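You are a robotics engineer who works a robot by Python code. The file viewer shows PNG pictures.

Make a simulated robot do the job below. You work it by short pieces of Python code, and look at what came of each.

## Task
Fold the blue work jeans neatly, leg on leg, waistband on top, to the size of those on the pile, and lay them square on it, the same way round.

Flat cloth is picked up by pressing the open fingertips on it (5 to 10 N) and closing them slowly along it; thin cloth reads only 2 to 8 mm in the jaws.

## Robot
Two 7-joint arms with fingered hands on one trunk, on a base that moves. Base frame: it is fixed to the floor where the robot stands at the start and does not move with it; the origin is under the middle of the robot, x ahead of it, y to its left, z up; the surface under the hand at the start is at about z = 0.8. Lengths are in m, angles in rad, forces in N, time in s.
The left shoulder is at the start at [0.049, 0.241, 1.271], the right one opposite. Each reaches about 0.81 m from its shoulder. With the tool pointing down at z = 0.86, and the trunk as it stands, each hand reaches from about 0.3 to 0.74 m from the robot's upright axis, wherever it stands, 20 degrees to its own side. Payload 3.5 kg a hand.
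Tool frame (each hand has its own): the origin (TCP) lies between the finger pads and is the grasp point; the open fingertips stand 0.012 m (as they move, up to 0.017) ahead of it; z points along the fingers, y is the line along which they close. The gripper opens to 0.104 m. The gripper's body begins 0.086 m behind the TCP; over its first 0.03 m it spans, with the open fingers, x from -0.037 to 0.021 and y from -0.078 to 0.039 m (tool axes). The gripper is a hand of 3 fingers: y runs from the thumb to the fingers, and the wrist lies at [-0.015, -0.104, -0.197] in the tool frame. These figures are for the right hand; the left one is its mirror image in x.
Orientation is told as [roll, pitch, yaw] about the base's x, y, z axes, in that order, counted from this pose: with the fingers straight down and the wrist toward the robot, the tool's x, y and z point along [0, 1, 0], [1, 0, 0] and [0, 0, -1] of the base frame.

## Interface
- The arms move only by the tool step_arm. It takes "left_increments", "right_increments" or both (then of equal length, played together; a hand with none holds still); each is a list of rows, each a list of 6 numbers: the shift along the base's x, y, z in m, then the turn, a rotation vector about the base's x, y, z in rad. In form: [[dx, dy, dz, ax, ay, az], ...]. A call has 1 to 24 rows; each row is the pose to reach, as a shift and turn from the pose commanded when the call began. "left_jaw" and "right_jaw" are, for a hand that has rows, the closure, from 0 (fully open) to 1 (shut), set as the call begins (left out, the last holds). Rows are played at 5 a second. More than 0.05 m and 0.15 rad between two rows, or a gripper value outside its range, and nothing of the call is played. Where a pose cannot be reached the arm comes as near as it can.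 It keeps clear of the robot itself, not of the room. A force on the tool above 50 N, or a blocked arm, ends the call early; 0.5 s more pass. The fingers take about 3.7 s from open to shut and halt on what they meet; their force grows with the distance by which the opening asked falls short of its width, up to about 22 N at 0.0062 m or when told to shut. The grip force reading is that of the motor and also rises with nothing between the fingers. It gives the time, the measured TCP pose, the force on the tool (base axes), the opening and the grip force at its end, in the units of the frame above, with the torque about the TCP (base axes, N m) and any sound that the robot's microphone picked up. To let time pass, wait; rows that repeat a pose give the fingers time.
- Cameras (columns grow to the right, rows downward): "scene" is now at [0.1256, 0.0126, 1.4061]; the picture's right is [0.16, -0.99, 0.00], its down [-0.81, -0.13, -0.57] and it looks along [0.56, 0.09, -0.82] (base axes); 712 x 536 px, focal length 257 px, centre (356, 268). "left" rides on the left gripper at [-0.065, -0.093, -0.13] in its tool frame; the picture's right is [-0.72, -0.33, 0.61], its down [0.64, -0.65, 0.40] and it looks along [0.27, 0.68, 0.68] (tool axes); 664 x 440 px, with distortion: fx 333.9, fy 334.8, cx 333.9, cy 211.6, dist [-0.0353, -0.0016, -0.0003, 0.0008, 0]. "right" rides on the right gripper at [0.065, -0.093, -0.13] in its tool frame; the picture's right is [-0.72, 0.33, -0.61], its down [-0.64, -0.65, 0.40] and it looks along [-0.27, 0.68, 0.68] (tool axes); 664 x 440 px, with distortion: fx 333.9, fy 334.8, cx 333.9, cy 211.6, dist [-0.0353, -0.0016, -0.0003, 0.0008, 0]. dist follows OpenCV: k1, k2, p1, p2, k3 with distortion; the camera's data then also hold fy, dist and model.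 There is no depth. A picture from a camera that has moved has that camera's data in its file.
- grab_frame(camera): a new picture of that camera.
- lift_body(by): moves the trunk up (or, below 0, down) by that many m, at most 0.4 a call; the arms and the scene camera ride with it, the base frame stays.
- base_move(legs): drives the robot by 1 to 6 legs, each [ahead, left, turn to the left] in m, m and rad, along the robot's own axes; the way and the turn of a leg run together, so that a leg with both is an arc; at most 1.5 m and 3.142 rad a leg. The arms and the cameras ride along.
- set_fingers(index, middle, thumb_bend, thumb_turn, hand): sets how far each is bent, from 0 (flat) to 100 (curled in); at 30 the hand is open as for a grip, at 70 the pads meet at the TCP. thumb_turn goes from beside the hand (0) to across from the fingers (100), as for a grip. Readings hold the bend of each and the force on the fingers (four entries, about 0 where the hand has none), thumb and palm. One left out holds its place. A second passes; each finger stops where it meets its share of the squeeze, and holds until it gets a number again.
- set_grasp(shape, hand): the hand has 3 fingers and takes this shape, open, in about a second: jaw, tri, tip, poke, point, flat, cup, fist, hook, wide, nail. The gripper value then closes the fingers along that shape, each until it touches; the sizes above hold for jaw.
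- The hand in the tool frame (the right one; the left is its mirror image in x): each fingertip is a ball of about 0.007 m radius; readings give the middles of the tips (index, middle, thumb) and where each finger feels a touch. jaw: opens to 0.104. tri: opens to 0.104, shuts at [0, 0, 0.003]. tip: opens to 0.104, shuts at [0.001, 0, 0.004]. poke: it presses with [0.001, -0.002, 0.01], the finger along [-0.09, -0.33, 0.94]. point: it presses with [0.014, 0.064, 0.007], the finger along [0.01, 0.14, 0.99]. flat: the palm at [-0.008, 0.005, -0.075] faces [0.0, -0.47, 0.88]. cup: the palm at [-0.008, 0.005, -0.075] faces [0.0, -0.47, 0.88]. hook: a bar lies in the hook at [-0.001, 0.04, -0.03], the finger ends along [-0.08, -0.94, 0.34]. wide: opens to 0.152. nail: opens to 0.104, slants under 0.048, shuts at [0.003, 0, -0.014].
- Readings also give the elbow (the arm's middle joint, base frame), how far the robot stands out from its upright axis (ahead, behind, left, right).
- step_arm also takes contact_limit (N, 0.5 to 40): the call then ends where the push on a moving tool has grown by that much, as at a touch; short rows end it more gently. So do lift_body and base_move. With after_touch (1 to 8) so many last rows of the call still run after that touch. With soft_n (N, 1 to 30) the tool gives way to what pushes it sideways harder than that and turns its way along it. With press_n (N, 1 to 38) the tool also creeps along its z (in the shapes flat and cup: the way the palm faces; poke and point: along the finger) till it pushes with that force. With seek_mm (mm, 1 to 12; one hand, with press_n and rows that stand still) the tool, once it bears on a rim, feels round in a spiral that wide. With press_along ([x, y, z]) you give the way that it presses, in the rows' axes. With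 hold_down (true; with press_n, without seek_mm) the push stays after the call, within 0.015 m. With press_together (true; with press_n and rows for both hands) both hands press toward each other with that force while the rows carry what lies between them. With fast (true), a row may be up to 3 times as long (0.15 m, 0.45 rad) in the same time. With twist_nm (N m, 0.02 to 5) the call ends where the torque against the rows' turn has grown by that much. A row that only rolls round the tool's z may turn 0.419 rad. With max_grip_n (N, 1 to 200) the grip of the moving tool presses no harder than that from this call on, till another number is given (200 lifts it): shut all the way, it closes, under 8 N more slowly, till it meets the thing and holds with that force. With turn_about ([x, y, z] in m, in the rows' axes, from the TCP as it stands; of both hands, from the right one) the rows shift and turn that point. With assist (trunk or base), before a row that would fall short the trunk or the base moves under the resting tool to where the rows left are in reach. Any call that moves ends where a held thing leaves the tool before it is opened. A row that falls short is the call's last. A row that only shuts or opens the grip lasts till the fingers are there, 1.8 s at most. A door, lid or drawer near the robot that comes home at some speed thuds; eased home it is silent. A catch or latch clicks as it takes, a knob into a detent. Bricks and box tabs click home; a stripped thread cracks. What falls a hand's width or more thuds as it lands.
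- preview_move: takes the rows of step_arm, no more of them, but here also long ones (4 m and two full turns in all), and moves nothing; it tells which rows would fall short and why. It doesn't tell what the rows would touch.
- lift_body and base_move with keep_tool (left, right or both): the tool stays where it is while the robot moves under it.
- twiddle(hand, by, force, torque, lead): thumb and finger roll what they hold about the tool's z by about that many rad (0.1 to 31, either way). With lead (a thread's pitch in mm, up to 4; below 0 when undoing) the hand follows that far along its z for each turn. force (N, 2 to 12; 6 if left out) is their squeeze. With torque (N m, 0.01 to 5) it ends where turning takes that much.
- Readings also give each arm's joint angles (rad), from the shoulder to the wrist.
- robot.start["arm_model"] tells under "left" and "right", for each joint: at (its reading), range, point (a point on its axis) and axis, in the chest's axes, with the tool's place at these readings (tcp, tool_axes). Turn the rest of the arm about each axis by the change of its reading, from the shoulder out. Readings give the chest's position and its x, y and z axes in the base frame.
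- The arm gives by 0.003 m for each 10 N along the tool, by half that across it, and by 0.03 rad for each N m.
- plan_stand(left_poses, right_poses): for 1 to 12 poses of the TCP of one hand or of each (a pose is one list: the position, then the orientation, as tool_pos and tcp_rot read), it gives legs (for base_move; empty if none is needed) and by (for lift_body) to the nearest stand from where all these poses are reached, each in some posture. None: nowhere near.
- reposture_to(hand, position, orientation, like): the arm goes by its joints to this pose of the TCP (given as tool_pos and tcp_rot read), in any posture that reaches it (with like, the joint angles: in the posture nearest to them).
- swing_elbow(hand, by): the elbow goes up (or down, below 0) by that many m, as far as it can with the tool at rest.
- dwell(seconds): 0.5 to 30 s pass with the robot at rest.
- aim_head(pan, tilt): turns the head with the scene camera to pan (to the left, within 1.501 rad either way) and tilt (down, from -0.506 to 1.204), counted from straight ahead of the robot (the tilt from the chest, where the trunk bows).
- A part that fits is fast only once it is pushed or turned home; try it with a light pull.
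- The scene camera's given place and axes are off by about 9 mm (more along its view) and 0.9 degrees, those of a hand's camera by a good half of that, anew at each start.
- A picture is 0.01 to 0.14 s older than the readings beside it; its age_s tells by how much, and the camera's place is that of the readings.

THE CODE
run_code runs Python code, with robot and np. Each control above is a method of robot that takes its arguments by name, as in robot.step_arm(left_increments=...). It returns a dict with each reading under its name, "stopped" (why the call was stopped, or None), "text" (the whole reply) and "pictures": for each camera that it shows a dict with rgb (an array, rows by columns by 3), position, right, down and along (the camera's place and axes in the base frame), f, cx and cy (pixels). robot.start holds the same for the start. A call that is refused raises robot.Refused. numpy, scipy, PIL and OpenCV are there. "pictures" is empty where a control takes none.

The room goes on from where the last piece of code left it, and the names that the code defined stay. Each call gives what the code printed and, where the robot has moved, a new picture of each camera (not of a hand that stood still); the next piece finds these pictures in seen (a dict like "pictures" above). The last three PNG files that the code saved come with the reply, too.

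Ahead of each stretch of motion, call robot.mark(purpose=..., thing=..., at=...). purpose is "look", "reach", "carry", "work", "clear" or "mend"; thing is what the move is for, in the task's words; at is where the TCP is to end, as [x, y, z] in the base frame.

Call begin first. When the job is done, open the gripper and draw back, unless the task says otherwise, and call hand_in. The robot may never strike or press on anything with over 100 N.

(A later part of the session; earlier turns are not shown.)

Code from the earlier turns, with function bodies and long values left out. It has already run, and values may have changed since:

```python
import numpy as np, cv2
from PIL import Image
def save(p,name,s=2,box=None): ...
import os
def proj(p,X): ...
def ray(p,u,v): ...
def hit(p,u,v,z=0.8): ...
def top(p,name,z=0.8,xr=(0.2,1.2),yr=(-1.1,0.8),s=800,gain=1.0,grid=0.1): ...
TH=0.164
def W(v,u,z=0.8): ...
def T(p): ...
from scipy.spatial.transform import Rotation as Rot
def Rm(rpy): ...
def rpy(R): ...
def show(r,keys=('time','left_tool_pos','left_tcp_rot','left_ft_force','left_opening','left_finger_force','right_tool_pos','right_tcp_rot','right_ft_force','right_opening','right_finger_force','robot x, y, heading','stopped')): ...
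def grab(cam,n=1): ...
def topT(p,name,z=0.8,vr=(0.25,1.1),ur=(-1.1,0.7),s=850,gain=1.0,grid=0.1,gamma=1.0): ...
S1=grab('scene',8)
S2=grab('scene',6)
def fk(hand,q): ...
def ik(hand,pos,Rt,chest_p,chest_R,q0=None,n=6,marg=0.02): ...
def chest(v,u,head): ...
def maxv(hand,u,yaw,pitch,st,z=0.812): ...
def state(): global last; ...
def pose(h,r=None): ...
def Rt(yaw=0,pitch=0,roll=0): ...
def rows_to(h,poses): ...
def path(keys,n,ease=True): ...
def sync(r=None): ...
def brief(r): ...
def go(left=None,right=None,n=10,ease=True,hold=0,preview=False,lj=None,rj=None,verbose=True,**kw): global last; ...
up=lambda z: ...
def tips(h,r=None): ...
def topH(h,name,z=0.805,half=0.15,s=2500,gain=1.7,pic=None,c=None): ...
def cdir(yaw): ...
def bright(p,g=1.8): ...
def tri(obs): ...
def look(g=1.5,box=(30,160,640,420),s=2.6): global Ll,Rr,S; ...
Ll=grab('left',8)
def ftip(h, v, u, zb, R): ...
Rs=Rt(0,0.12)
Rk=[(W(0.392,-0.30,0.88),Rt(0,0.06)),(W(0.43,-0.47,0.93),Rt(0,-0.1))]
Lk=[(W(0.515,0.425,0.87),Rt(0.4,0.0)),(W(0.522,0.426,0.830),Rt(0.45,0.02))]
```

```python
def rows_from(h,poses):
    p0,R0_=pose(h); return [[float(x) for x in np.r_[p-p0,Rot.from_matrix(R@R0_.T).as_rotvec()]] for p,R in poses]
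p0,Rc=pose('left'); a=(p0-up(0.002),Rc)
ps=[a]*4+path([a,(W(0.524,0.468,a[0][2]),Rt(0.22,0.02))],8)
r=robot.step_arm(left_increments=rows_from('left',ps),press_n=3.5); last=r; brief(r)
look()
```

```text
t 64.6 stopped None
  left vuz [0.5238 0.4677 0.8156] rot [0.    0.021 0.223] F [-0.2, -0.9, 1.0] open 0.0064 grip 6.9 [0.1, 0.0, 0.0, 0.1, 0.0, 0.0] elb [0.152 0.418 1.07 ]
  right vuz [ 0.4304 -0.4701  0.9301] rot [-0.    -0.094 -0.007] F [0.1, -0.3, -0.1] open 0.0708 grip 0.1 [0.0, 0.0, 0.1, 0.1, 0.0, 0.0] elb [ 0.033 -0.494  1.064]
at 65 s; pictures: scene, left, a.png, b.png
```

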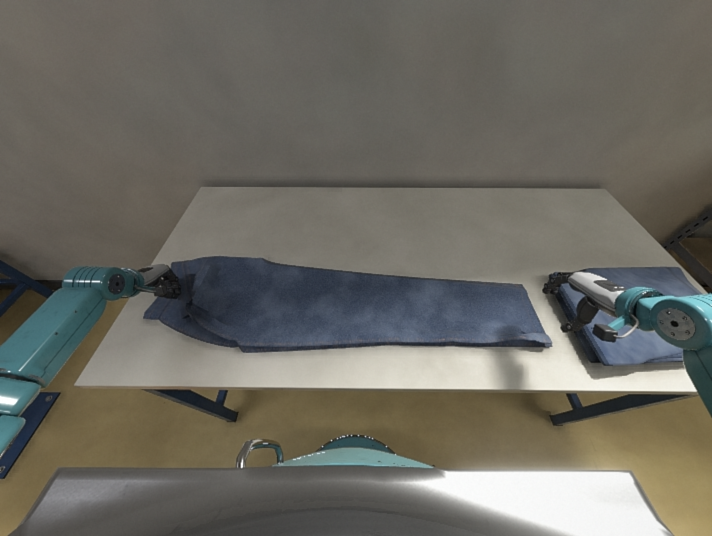

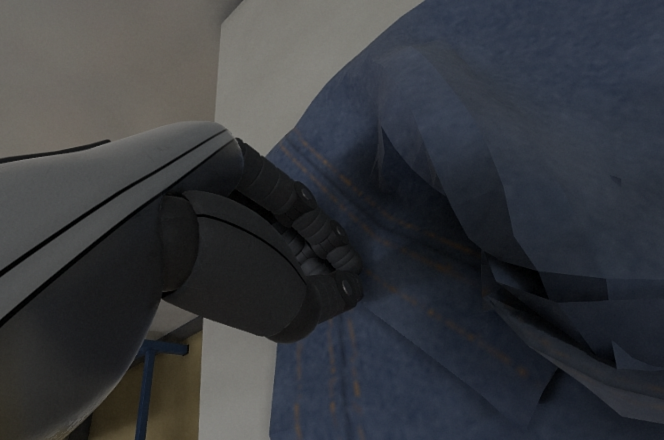

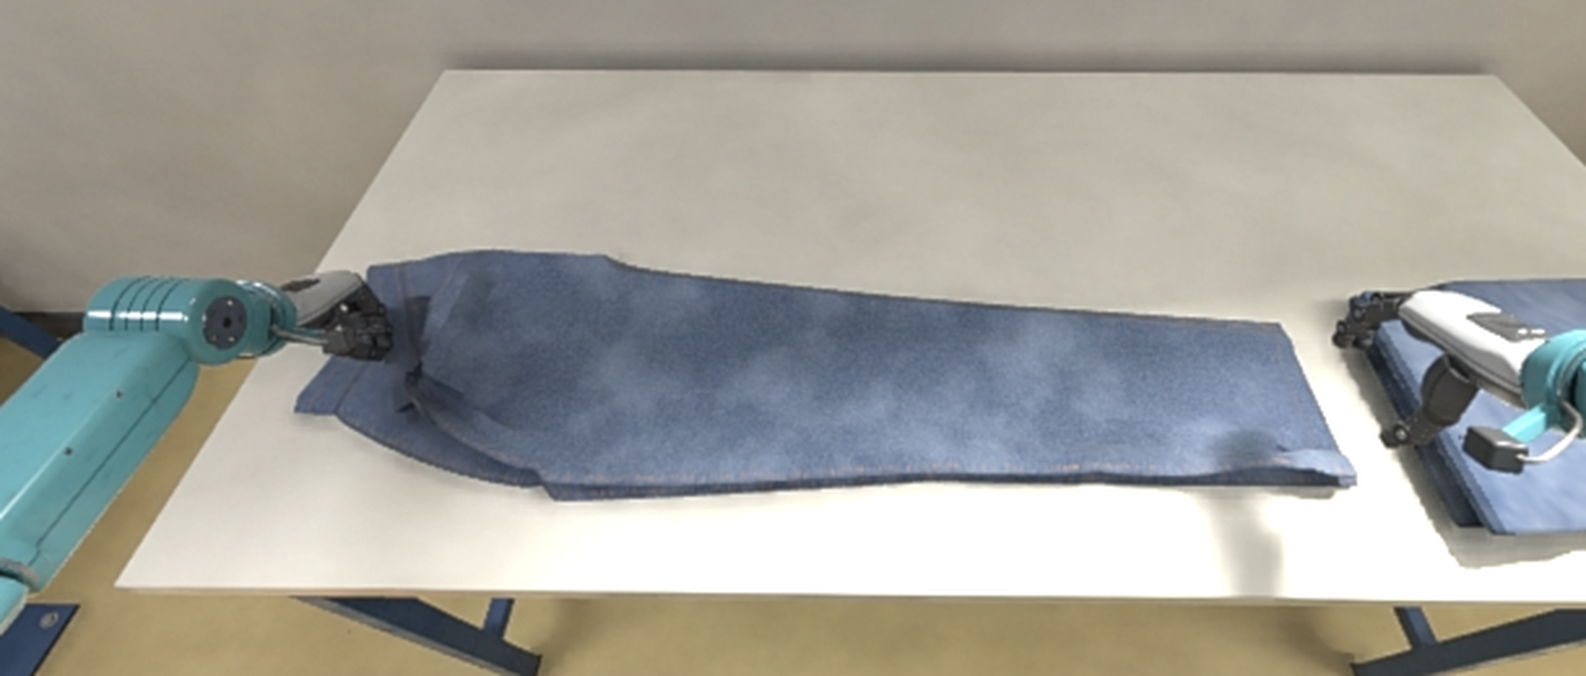

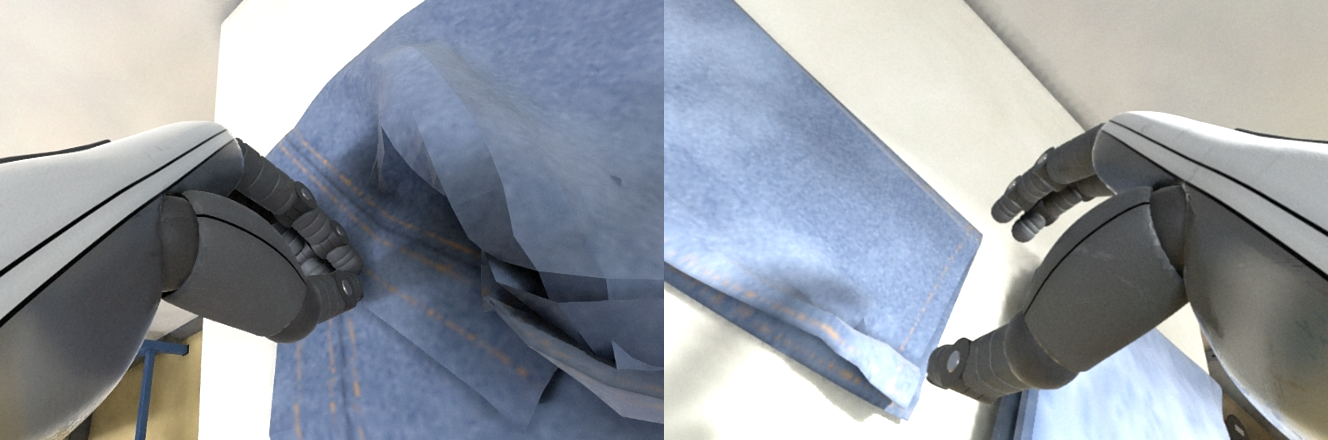

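```python
print(last['text'])
Ll=grab('left',5)
topH('left','c.png',z=0.808,pic=Ll,gain=2.4,s=3500,half=0.14);
```

```text
time: 64.6
left_tool_pos: [0.4404, 0.5469, 0.8156]
left_tcp_rot: [0.0, 0.021, 0.387]
left_ft_force: [-0.2, -0.9, 1.0]
left_torque: [0.0, -0.01, 0.03]
left_opening: 0.0064
left_finger_force: 6.9
left_shape: jaw
left_bend: [71.0, 70.0, 67.0, 100.0]
left_finger forces: [0.1, 0.0, 0.0, 0.1, 0.0, 0.0]
left_fingertips: [[-0.0056, 0.0054, 0.0012], [0.011, 0.0075, 0.0024], [-0.0007, -0.005, 0.0012]]
left_joint angles: [0.354, 0.799, -0.25, 1.246, 0.719, -0.826, 0.197]
left_elbow: [0.082, 0.437, 1.07]
right_tool_pos: [0.5014, -0.3935, 0.9301]
right_tcp_rot: [0.0, -0.094, 0.157]
right_ft_force: [0.1, -0.3, -0.1]
right_torque: [0.04, 0.02, 0.02]
right_opening: 0.0708
right_finger_force: 0.1
right_shape: jaw
right_bend: [42.0, 42.0, 43.0, 99.0]
right_finger forces: [0.0, 0.0, 0.1, 0.1, 0.0, 0.0]
right_fingertips: [[0.0059, 0.0435, 0.004], [-0.0108, 0.0435, 0.004], [-0.0004, -0.0443, 0.0031]]
right_joint angles: [-0.255, 0.771, 0.368, 2.059, 0.768, -1.094, 0.133]
right_elbow: [0.113, -0.482, 1.064]
left joints allow a turn about the tool's z of: [0.873, -1.745]
trunk travel left (down, up): [-0.366, 0.388]
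robot x, y, heading: [0.0275, -0.0335, 0.174]
stands out: [0.56, 0.24, 0.54, 0.53]
chest position: [0.057, -0.0264, 1.2715]
chest axes: [[0.9815, 0.1734, -0.0808], [-0.174, 0.9847, 0.0001], [0.0796, 0.014, 0.9967]]
head pan, tilt: [0.0, 0.902]
at 65 s; pictures: c.png
```

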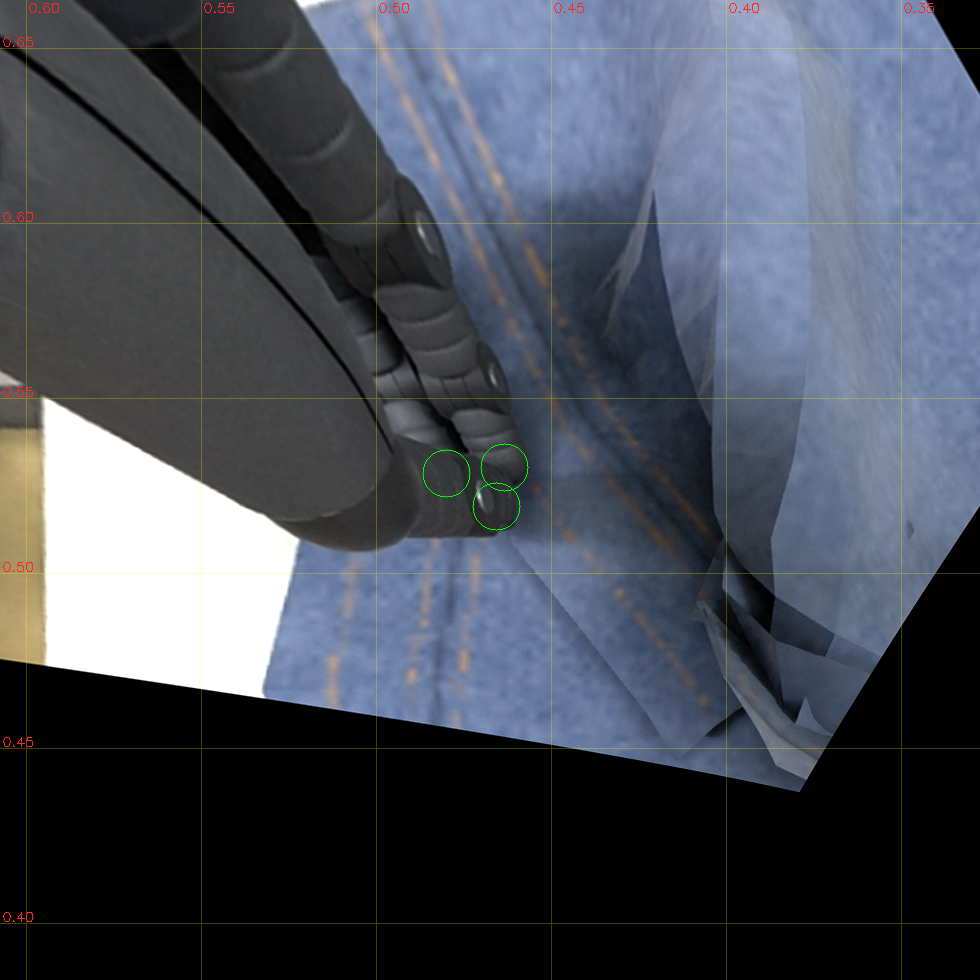

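```python
TB={'left':np.array([-0.0004,-0.0328,0.0025]),'right':np.array([0.0006,-0.0338,0.0029])}
def thumb(h,v,u,zb,R): return (W(v,u,zb+0.007)-R@TB[h],R)
Rq=Rt(0.3,-0.25)
robot.mark(purpose='mend',thing='pleat at the waistband',at=list(thumb('left',0.478,0.422,0.806,Rq)[0]))
r=go([(W(0.522,0.463,0.845),Rt(0.25,-0.08)),thumb('left',0.479,0.426,0.828,Rq),thumb('left',0.478,0.422,0.808,Rq)],None,n=9,lj=0.52)
r=go([],None,n=7,press_n=5)
print(np.round([T(t) for t in tips('left')],4))
Ll=grab('left',3)
topH('left','c.png',z=0.808,pic=Ll,gain=2.4,s=3500,half=0.14);
```

```text
t 66.7 stopped None
  left vuz [0.5083 0.4312 0.826 ] rot [-0.004 -0.248  0.3  ] F [-1.7, -0.5, 0.6] open 0.0491 grip 0.0 [0.0, 0.0, 0.0, 0.1, 0.1, 0.0] elb [0.085 0.394 1.034]
  right vuz [ 0.4305 -0.47    0.9301] rot [-0.    -0.094 -0.007] F [0.4, -0.5, -0.2] open 0.0708 grip 0.1 [0.1, 0.1, 0.1, 0.0, 0.0, 0.0] elb [ 0.033 -0.494  1.064]
t 68.7 stopped None
  left vuz [0.5085 0.4311 0.8242] rot [-0.003 -0.244  0.298] F [-1.6, -0.4, 2.3] open 0.0502 grip 0.1 [0.0, 0.1, 0.0, 0.0, 0.0, 0.1] elb [0.086 0.394 1.034]
  right vuz [ 0.4302 -0.4702  0.9301] rot [-0.    -0.094 -0.007] F [0.6, -0.5, -0.3] open 0.0708 grip 0.0 [0.0, 0.0, 0.1, 0.0, 0.1, 0.0] elb [ 0.033 -0.494  1.064]
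[[0.5411 0.4348 0.8281]
 [0.5365 0.4512 0.8279]
 [0.478  0.4218 0.8145]]
at 69 s; pictures: scene, left, c.png
```

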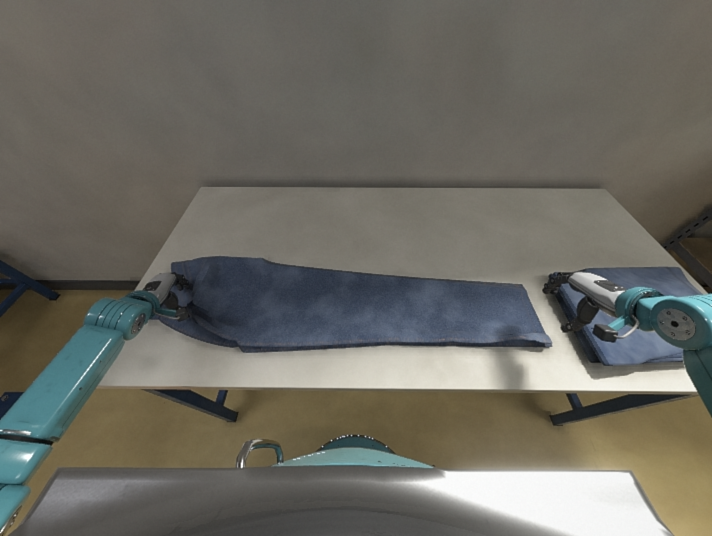

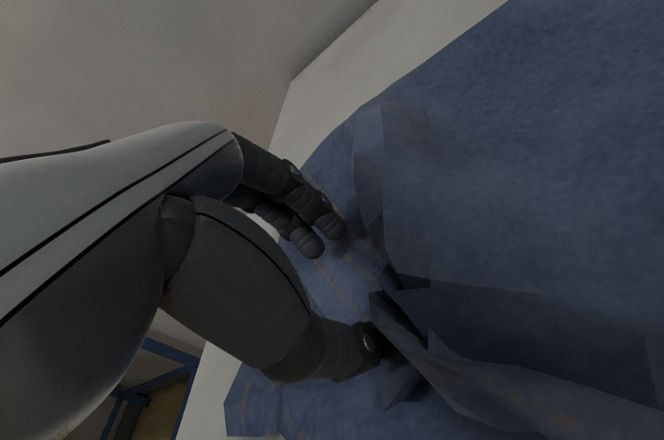

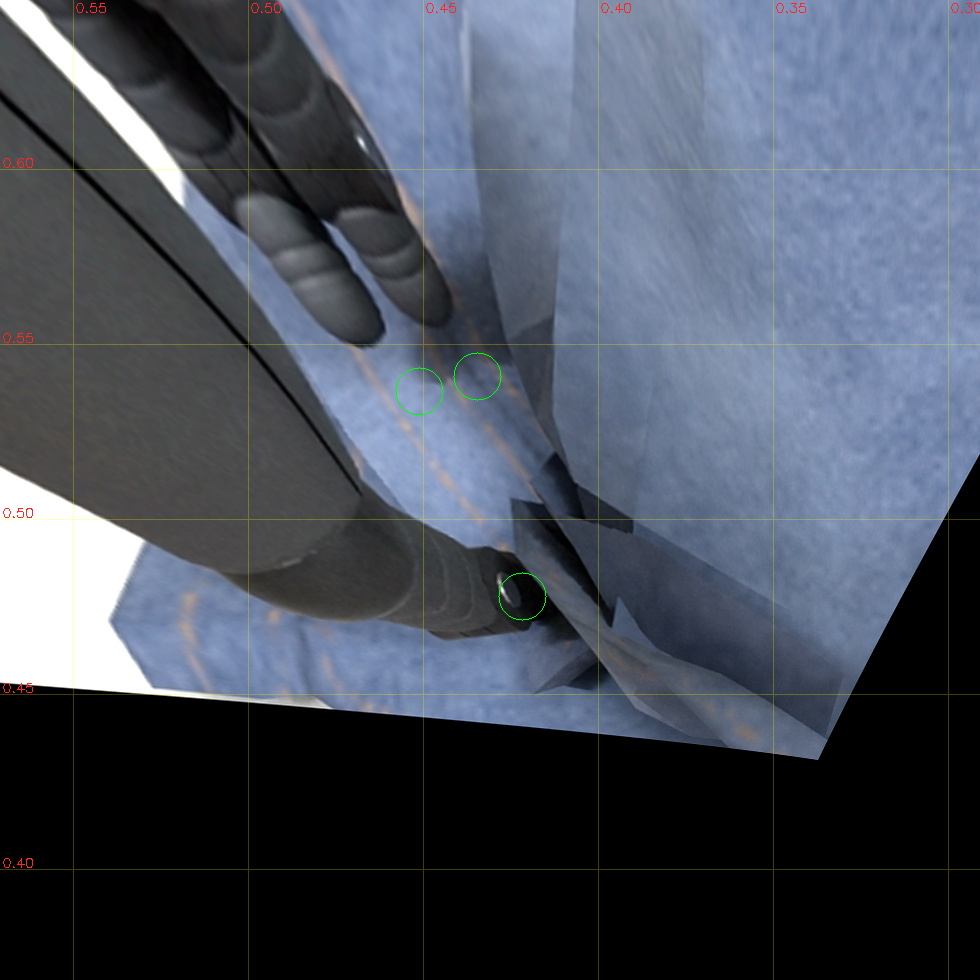

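```python
p0,Rc=pose('left'); a=(p0-up(0.0008),Rc)
e=thumb('left',0.479,0.485,0,Rt(0.15,-0.25)); e=(np.r_[e[0][:2],a[0][2]],e[1])
ps=[a]*3+path([a,e],10)
r=robot.step_arm(left_increments=rows_from('left',ps),press_n=5,press_along=[0,0,-1]); last=r; brief(r)
print(np.round([T(t) for t in tips('left')],4))
look()
topH('left','c.png',z=0.808,pic=Ll,gain=2.4,s=3000,half=0.16);
```

```text
t 71.8 stopped None
  left vuz [0.5109 0.4885 0.8242] rot [-0.002 -0.257  0.152] F [-1.2, -4.5, 6.0] open 0.05 grip 0.1 [0.1, 0.0, 0.1, 0.0, 0.0, 0.1] elb [0.101 0.448 1.09 ]
  right vuz [ 0.4299 -0.4708  0.9299] rot [ 0.002 -0.094 -0.007] F [0.5, -0.4, -0.3] open 0.0708 grip 0.1 [0.0, 0.1, 0.1, 0.0, 0.1, 0.0] elb [ 0.033 -0.494  1.064]
[[0.5436 0.4875 0.8285]
 [0.5415 0.5043 0.8283]
 [0.4809 0.484  0.8131]]
at 72 s; pictures: scene, left, a.png, b.png, c.png
```

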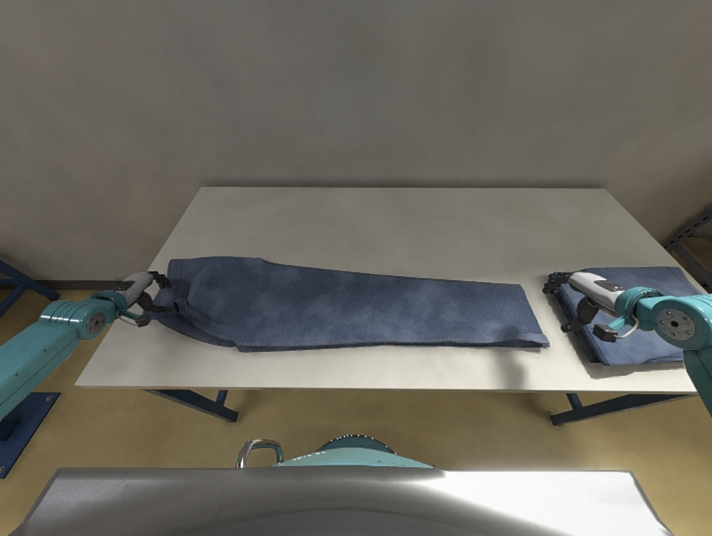

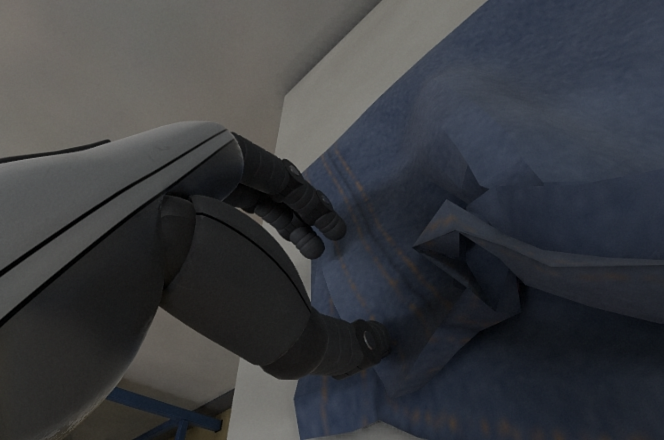

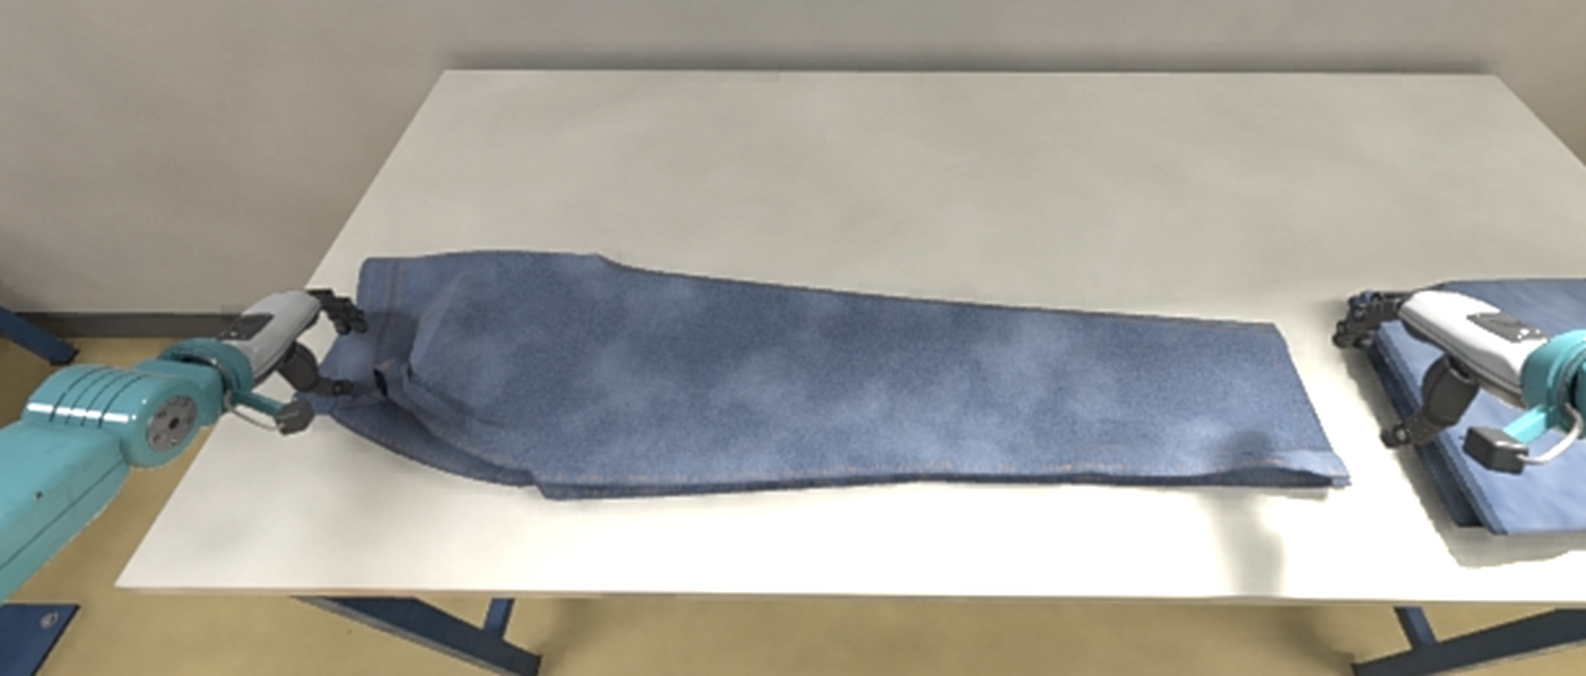

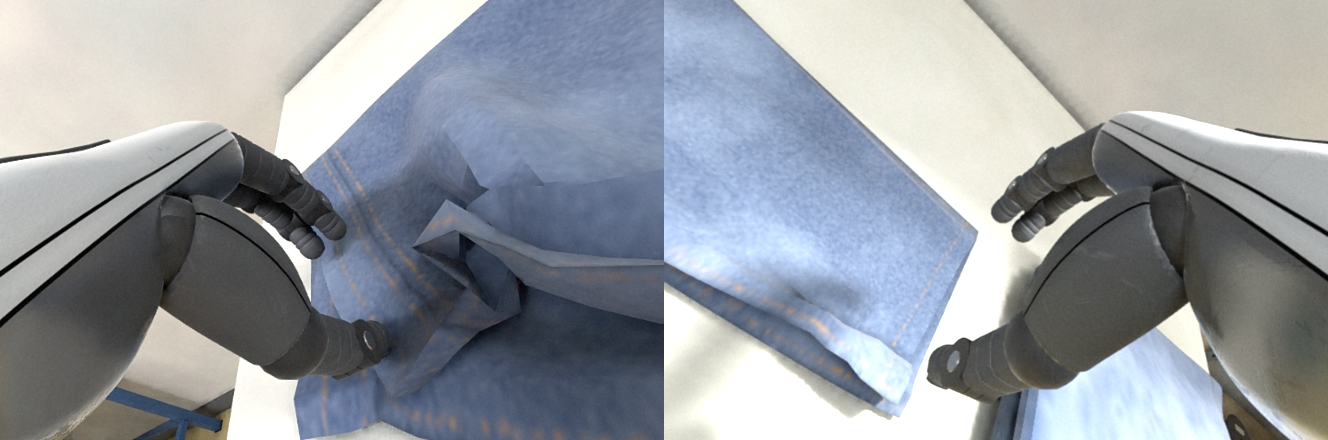

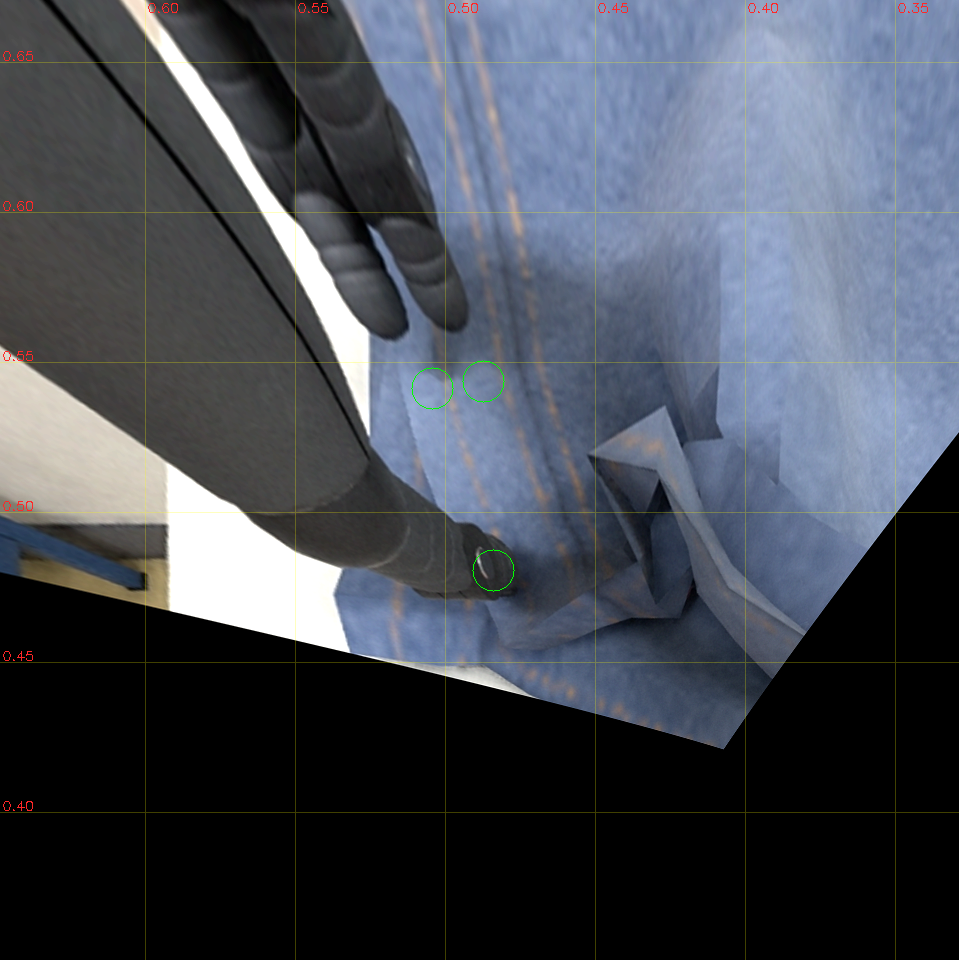

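```python
p0,Rc=pose('left'); a=(p0,Rc)
e=thumb('left',0.479,0.532,0,Rt(0.05,-0.3)); e=(np.r_[e[0][:2],a[0][2]+0.0015],e[1])
ps=path([a,e],8)
print(robot.preview_move(left_increments=rows_from('left',ps))['text'])
r=robot.step_arm(left_increments=rows_from('left',ps),press_n=4,press_along=[0,0,-1]); last=r; brief(r)
print(np.round([T(t) for t in tips('left')],4))
look()
topH('left','c.png',z=0.808,pic=Ll,gain=2.4,s=3000,half=0.16);
```

```text
every row is in reach
left fingertips at the last pose, as now bent (base frame): [[0.446, 0.613, 0.828], [0.443, 0.629, 0.828], [0.384, 0.605, 0.809]]
t 74.0 stopped None
  left vuz [0.5088 0.5352 0.8262] rot [ 0.    -0.295  0.051] F [-0.1, -3.9, 3.3] open 0.0499 grip 0.0 [0.0, 0.1, 0.0, 0.1, 0.0, 0.0] elb [0.118 0.461 1.115]
  right vuz [ 0.4301 -0.4705  0.9299] rot [ 0.002 -0.094 -0.007] F [0.5, -0.4, -0.1] open 0.0708 grip 0.1 [0.0, 0.0, 0.1, 0.0, 0.0, 0.0] elb [ 0.033 -0.494  1.064]
[[0.541  0.5308 0.8317]
 [0.5406 0.5478 0.8316]
 [0.4782 0.5346 0.8142]]
at 74 s; pictures: scene, left, a.png, b.png, c.png
```

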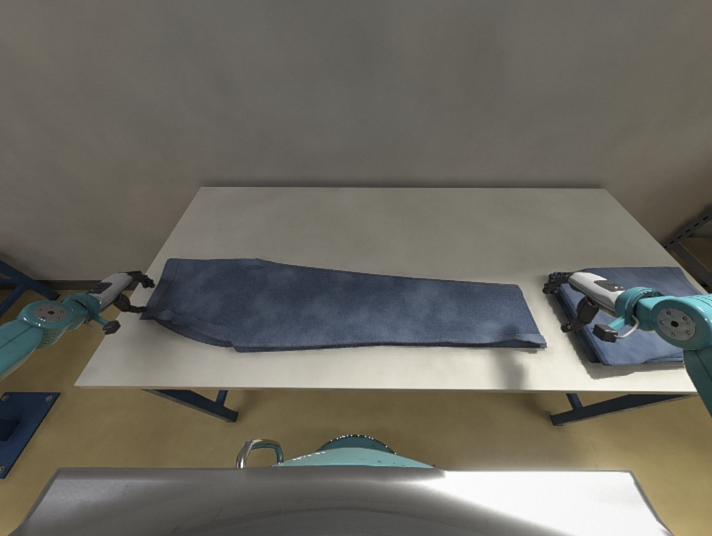

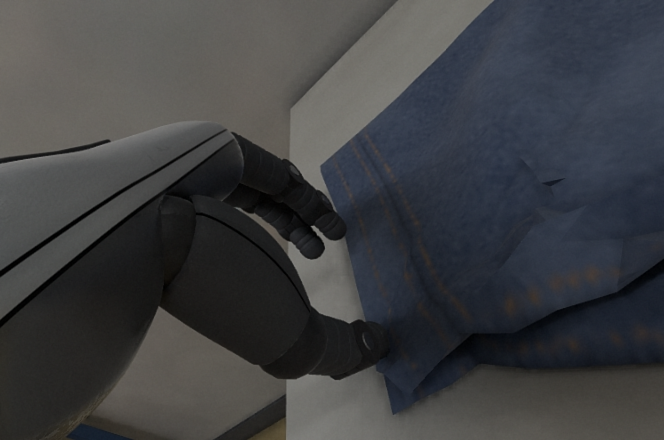

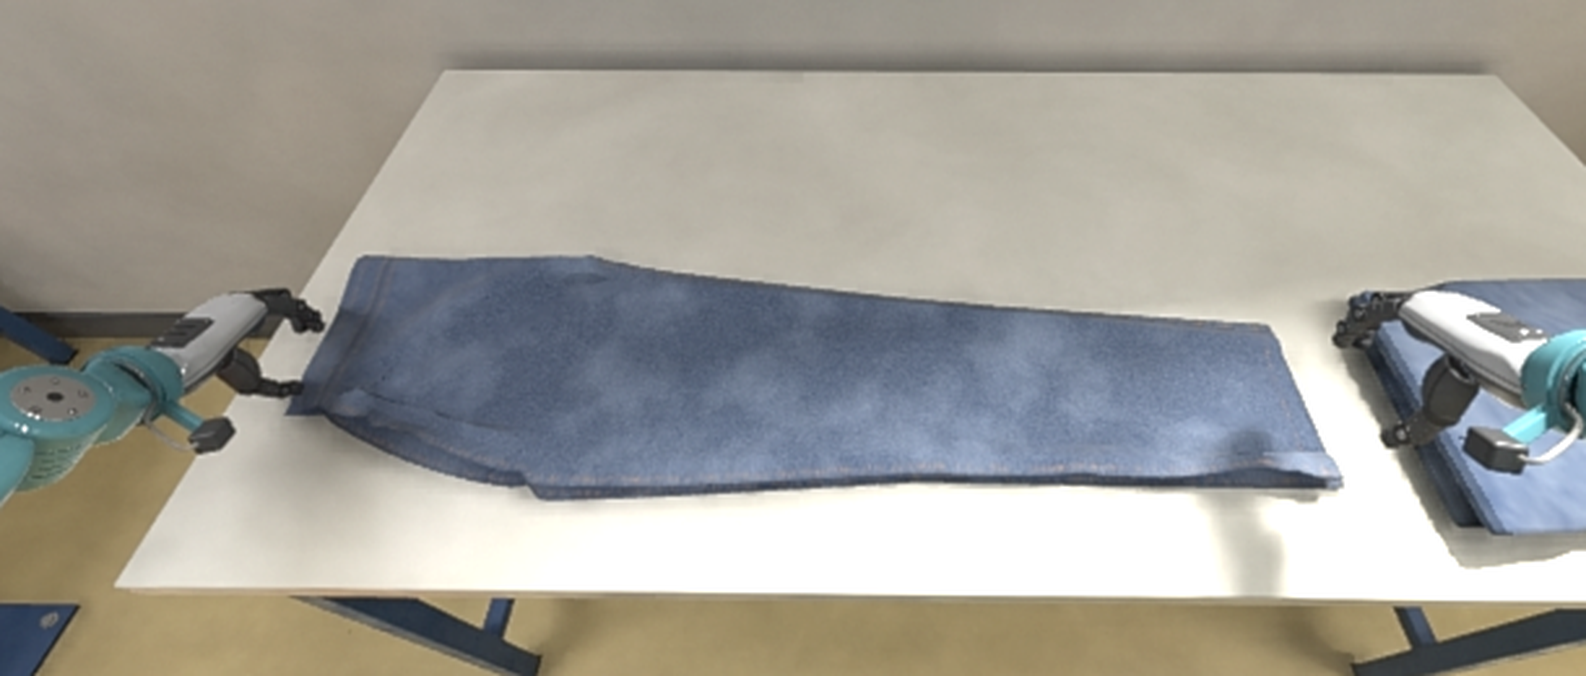

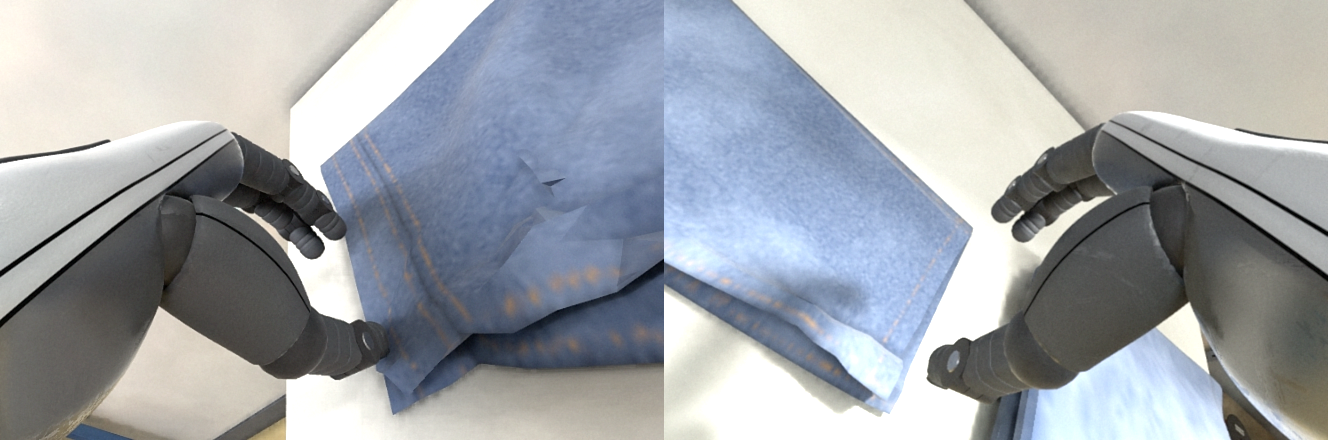

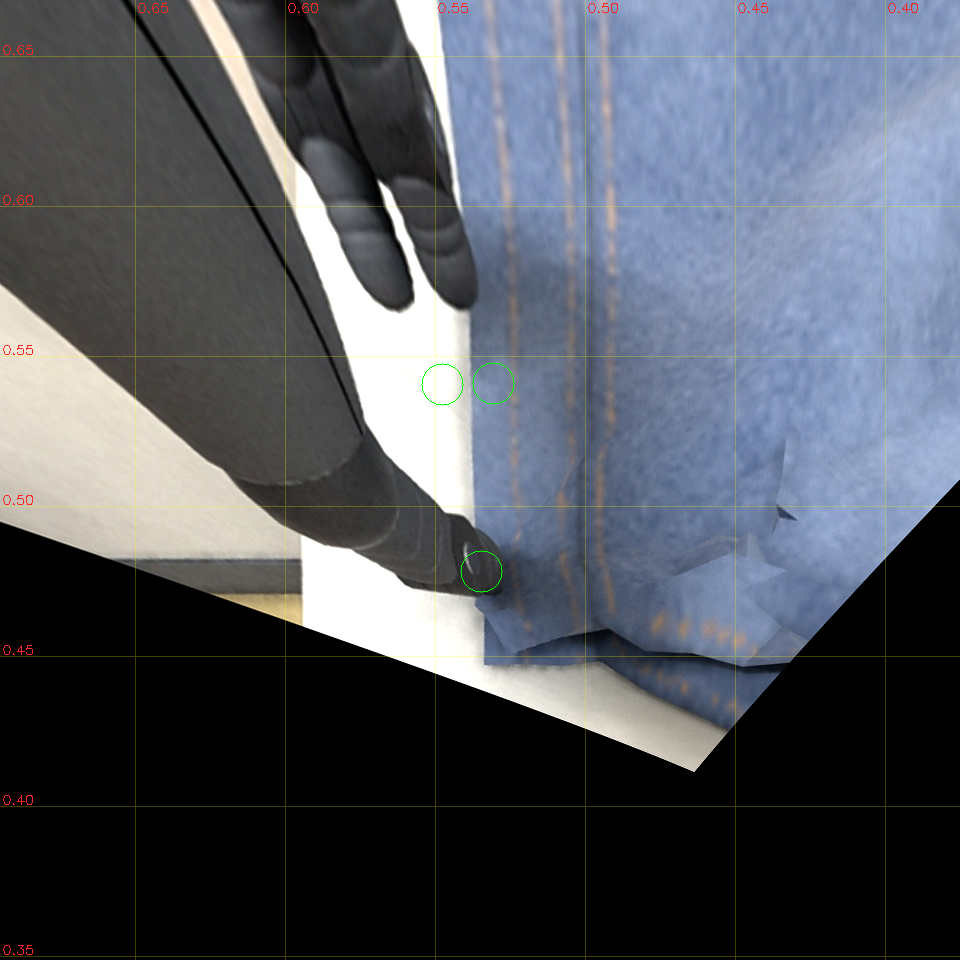

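```python
robot.mark(purpose='clear',thing='waistband',at=list(W(0.42,0.47,0.96)))
r=go([(W(0.505,0.535,0.86),Rt(0.05,-0.3)),(W(0.40,0.49,0.96),Rt(0,-0.2))],None,n=7)
S=grab('scene',10); S5=S
topT(S,'a.png',gain=1.5,z=0.807,s=1300,ur=(-0.6,0.6),vr=(0.3,0.75),grid=0.05)
ims=[topT(p,'tmp.png',z=0.845,vr=(0.28,0.72),ur=(-1.03,-0.52),s=1400,gain=1.3,grid=0.05) is None or np.array(Image.open('tmp.png')) for p in (S1,S2)]
Image.fromarray(np.hstack(ims)).save('b.png')
os.remove('tmp.png')
```

```text
t 76.0 stopped None
  left vuz [0.4001 0.4913 0.9577] rot [ 0.004 -0.206 -0.002] F [-0.3, -0.7, -0.7] open 0.0499 grip 0.1 [0.0, 0.1, 0.0, 0.0, 0.1, 0.0] elb [0.042 0.505 1.31 ]
  right vuz [ 0.4306 -0.4697  0.9296] rot [-0.002 -0.096 -0.007] F [0.5, -0.3, 0.1] open 0.0708 grip 0.0 [0.1, 0.0, 0.0, 0.0, 0.0, 0.1] elb [ 0.032 -0.493  1.063]
at 76 s; pictures: scene, left, a.png, b.png
```

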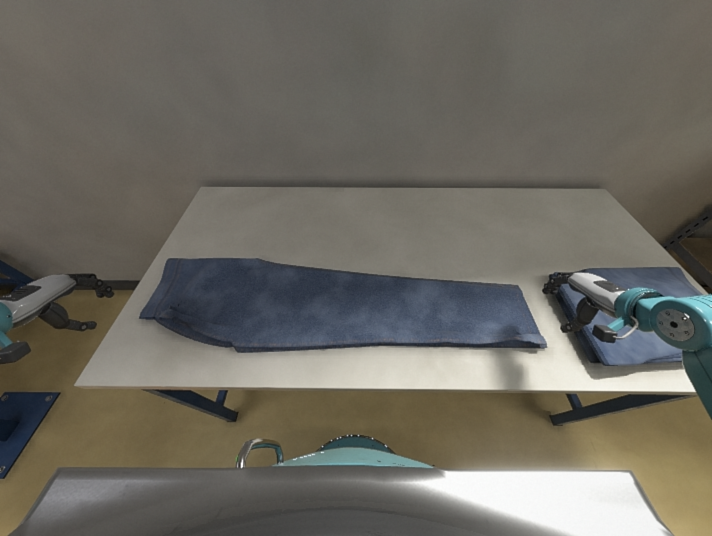

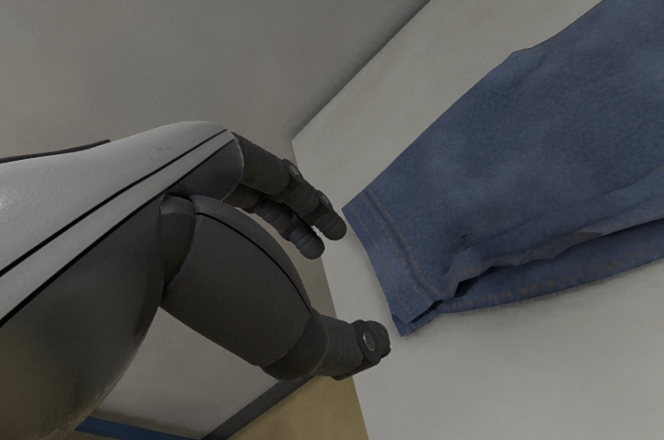

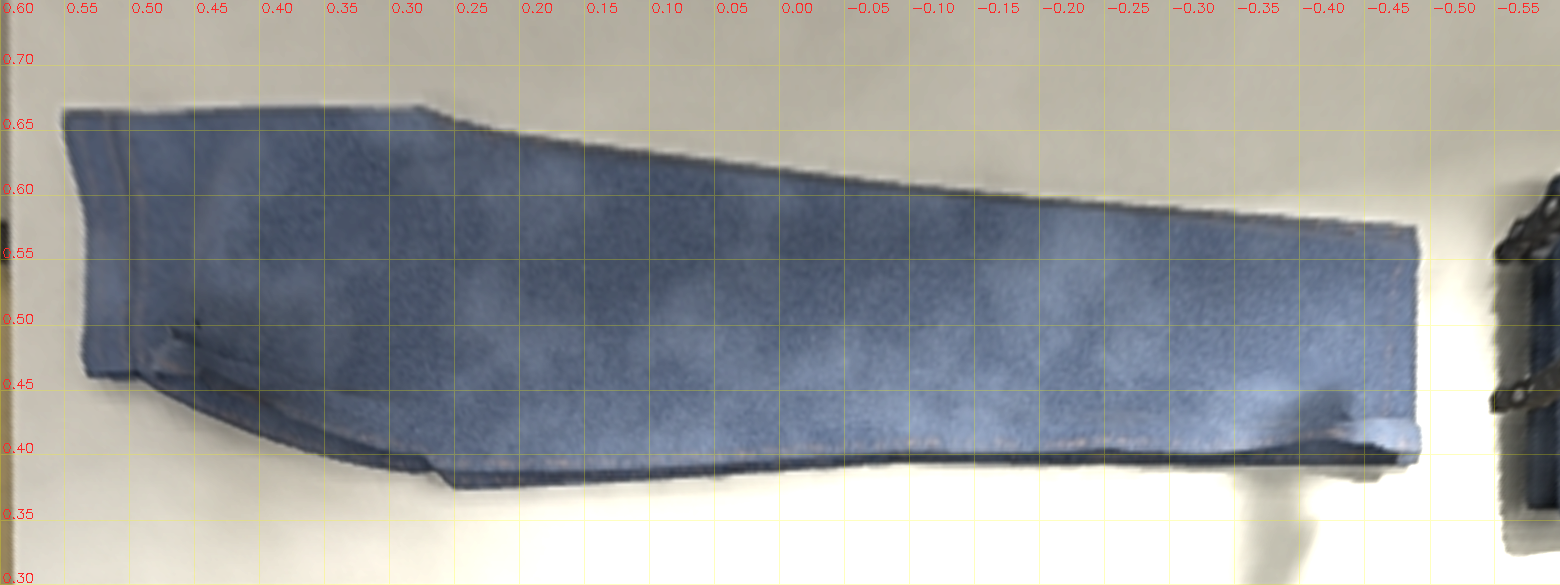

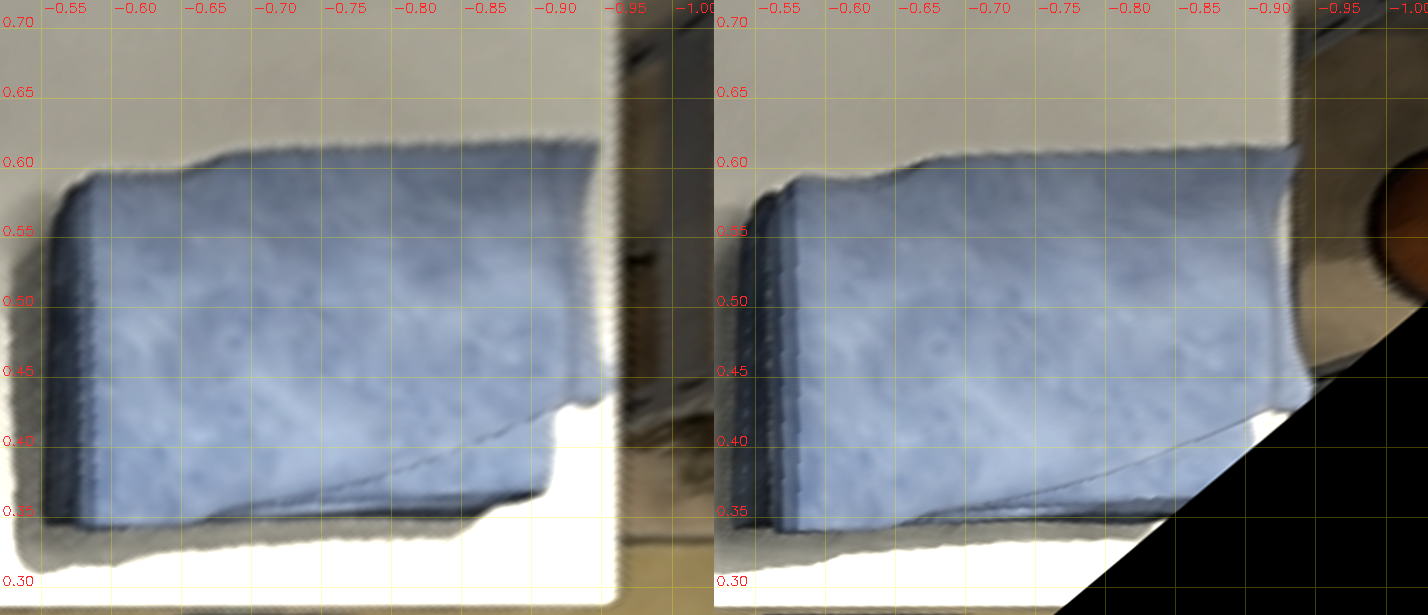

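```python
def chest2(v,u,head,low):
    Rz=Rot.from_euler('z',head).as_matrix()
    x,z,p=(0.0545,1.1728,0.156) if low else (0.029,1.272,0.081)
    return W(v,u,0)+Rz@np.array([x,0,z]), Rz@Rot.from_euler('y',p).as_matrix()
H=np.pi/2
hem=[(W(0.485,-0.459,0.815),Rt(H,0)),(W(0.487,-0.36,0.95),Rt(H,0.15)),(W(0.49,-0.19,1.0),Rt(H,0.3)),(W(0.49,-0.02,0.95),Rt(H,0.45)),(W(0.49,0.055,0.835),Rt(H,0.5)),(W(0.49,0.16,0.83),Rt(H,-0.1))]
wai=[(W(0.56,0.505,0.815),Rt(-H,0)),(W(0.56,0.39,0.98),Rt(-H,0.15)),(W(0.56,0.17,1.05),Rt(-H,0.3)),(W(0.56,-0.05,0.98),Rt(-H,0.45)),(W(0.56,-0.14,0.85),Rt(-H,0.5)),(W(0.56,-0.24,0.84),Rt(-H,-0.1))]
for st in((0.14,-0.01,TH,0),(0.10,-0.01,TH,1),(0.14,-0.01,TH,1)):
    cp,cR=chest2(*st); print(st)
    for h,ks in(('right',hem),('left',wai)):
        q=None
        for p,R in ks:
            e,q=ik(h,p,R,cp,cR,q0=q,n=4,marg=0.05); el=cR@fk(h,q)[2][3]+cp
            print('  ',h,round(e,4),np.round(q,2),np.round(T(el),2))
```

```text
(0.14, -0.01, 0.164, 0)
   right 0.0 [ 0.33  1.08 -0.54  1.2   1.86 -1.32 -1.89] [ 0.25 -0.51  1.13]
   right 0.0 [ 0.39  1.29 -0.49  1.93  1.72 -1.3  -1.17] [ 0.24 -0.54  1.19]
   right 0.0 [ 1.01  0.88 -1.    2.18  1.41 -1.52 -0.41] [ 0.37 -0.47  1.16]
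   right 0.0 [ 1.17  0.26 -1.37  1.84  1.15 -1.55 -0.08] [ 0.46 -0.3   1.14]
   right 0.0 [ 1.04 -0.04 -1.54  1.34  0.98 -1.35 -0.18] [ 0.43 -0.21  1.1 ]
   right 0.0 [ 0.83 -0.01 -1.37  1.3   1.03 -0.81 -0.45] [ 0.4  -0.22  1.05]
   left 0.0112 [ 0.94  0.71 -0.29  0.2   1.21 -1.6  -2.35] [0.38 0.42 1.14]
   left 0.0 [ 0.67  1.06 -0.44  1.53  1.62 -1.65 -1.33] [0.3  0.49 1.15]
   left 0.0 [ 1.1   0.69 -0.84  1.89  1.44 -1.73 -0.54] [0.41 0.41 1.16]
   left 0.0 [ 1.29  0.05 -1.33  1.42  1.23 -1.54 -0.27] [0.47 0.22 1.17]
   left 0.0074 [ 1.18 -0.35 -1.57  0.74  1.21 -1.2  -0.45] [0.43 0.1  1.15]
   left 0.003 [ 1.08 -0.35 -1.57  0.62  1.66 -0.66 -0.87] [0.42 0.1  1.12]
(0.1, -0.01, 0.164, 1)
   right 0.0 [ 0.41  1.23 -0.4   1.42  1.92 -1.44 -1.69] [ 0.23 -0.53  1.07]
   right 0.0 [ 0.7   1.27 -0.39  1.94  1.82 -1.57 -1.03] [ 0.25 -0.54  1.1 ]
   right 0.0 [ 1.36  0.83 -0.95  2.12  1.66 -1.67 -0.34] [ 0.39 -0.46  1.11]
   right 0.0 [ 1.58  0.27 -1.4   1.84  1.47 -1.54 -0.02] [ 0.47 -0.3   1.13]
   right 0.0 [ 1.42 -0.01 -1.59  1.49  1.27 -1.39 -0.06] [ 0.46 -0.22  1.08]
   right 0.0 [ 1.17  0.04 -1.42  1.5   1.15 -0.9  -0.22] [ 0.43 -0.23  1.01]
   left 0.0 [ 1.01  0.81 -0.23  0.55  1.25 -1.85 -2.08] [0.35 0.45 1.05]
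   left 0.0 [ 1.01  1.02 -0.42  1.5   1.65 -1.89 -1.2 ] [0.32 0.48 1.08]
   left 0.0 [ 1.44  0.63 -0.82  1.76  1.61 -1.87 -0.49] [0.43 0.39 1.12]
   left 0.0 [ 1.62  0.04 -1.31  1.37  1.46 -1.61 -0.26] [0.48 0.21 1.15]
   left 0.0 [ 1.45 -0.35 -1.5   0.8   1.33 -1.38 -0.42] [0.44 0.1  1.1 ]
   left 0.0 [ 1.25 -0.28 -1.32  0.88  1.37 -0.91 -0.61] [0.43 0.12 1.05]
(0.14, -0.01, 0.164, 1)
   right 0.0 [ 0.1   1.41 -0.3   1.57  2.08 -1.27 -1.75] [ 0.24 -0.55  1.11]
   right 0.0 [ 0.38  1.49 -0.2   2.09  1.94 -1.38 -1.07] [ 0.25 -0.55  1.15]
   right 0.0 [ 1.21  0.82 -0.77  2.28  1.65 -1.76 -0.22] [ 0.42 -0.46  1.08]
   right 0.0 [ 1.42  0.24 -1.26  1.98  1.36 -1.71  0.09] [ 0.5  -0.29  1.09]
   right 0.0 [ 1.28 -0.   -1.49  1.64  1.12 -1.53  0.03] [ 0.49 -0.22  1.04]
   right 0.0 [ 0.98  0.03 -1.29  1.65  0.94 -1.07 -0.17] [ 0.44 -0.23  0.97]
   left 0.0 [ 0.7   0.94 -0.15  0.91  1.46 -1.84 -1.93] [0.33 0.47 1.03]
   left 0.0 [ 0.78  1.03 -0.15  1.68  1.66 -1.95 -1.13] [0.33 0.49 1.06]
   left 0.0 [ 1.33  0.63 -0.68  1.94  1.62 -1.96 -0.36] [0.46 0.39 1.09]
   left 0.0 [ 1.53  0.05 -1.23  1.56  1.38 -1.7  -0.12] [0.51 0.22 1.12]
   left 0.0 [ 1.38 -0.28 -1.44  1.07  1.2  -1.46 -0.25] [0.48 0.12 1.08]
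   left 0.0 [ 1.15 -0.21 -1.29  1.13  1.17 -0.96 -0.42] [0.46 0.14 1.02]
at 76 s; pictures: none, as the robot has not moved
```

```python
robot.mark(purpose='reach',thing='hems of the blue work jeans',at=list(W(0.485,-0.459,0.845)))
r=robot.base_move(legs=[[0.10,0.01,-0.008]]); last=r; brief(r); print(r['robot x, y, heading'],T(r['robot x, y, heading'][:2]+[0]))
Rk=[(W(0.50,-0.465,0.90),Rt(0.9,-0.04)),(W(0.485,-0.459,0.845),Rt(H,0.0))]
go(None,Rk+hem,n=24,preview=True)
```

```text
t 77.7 stopped None
  left vuz [0.501  0.4987 0.9577] rot [ 0.004 -0.206 -0.012] F [-1.2, -0.7, -0.3] open 0.0499 grip 0.1 [0.0, 0.0, 0.0, 0.0, 0.1, 0.0] elb [0.145 0.515 1.309]
  right vuz [ 0.5237 -0.4625  0.9301] rot [-0.002 -0.096 -0.014] F [0.4, -0.4, -0.2] open 0.0708 grip 0.1 [0.1, 0.0, 0.0, 0.1, 0.0, 0.0] elb [ 0.126 -0.482  1.063]
[0.1211, -0.0047, 0.166] [ 0.11870774 -0.02440843  0.        ]
every row is in reach
right fingertips at the last pose, as now bent (base frame): [[0.445, 0.28, 0.83], [0.462, 0.282, 0.83], [0.465, 0.195, 0.822]]
at 78 s; pictures: scene, right, left
```

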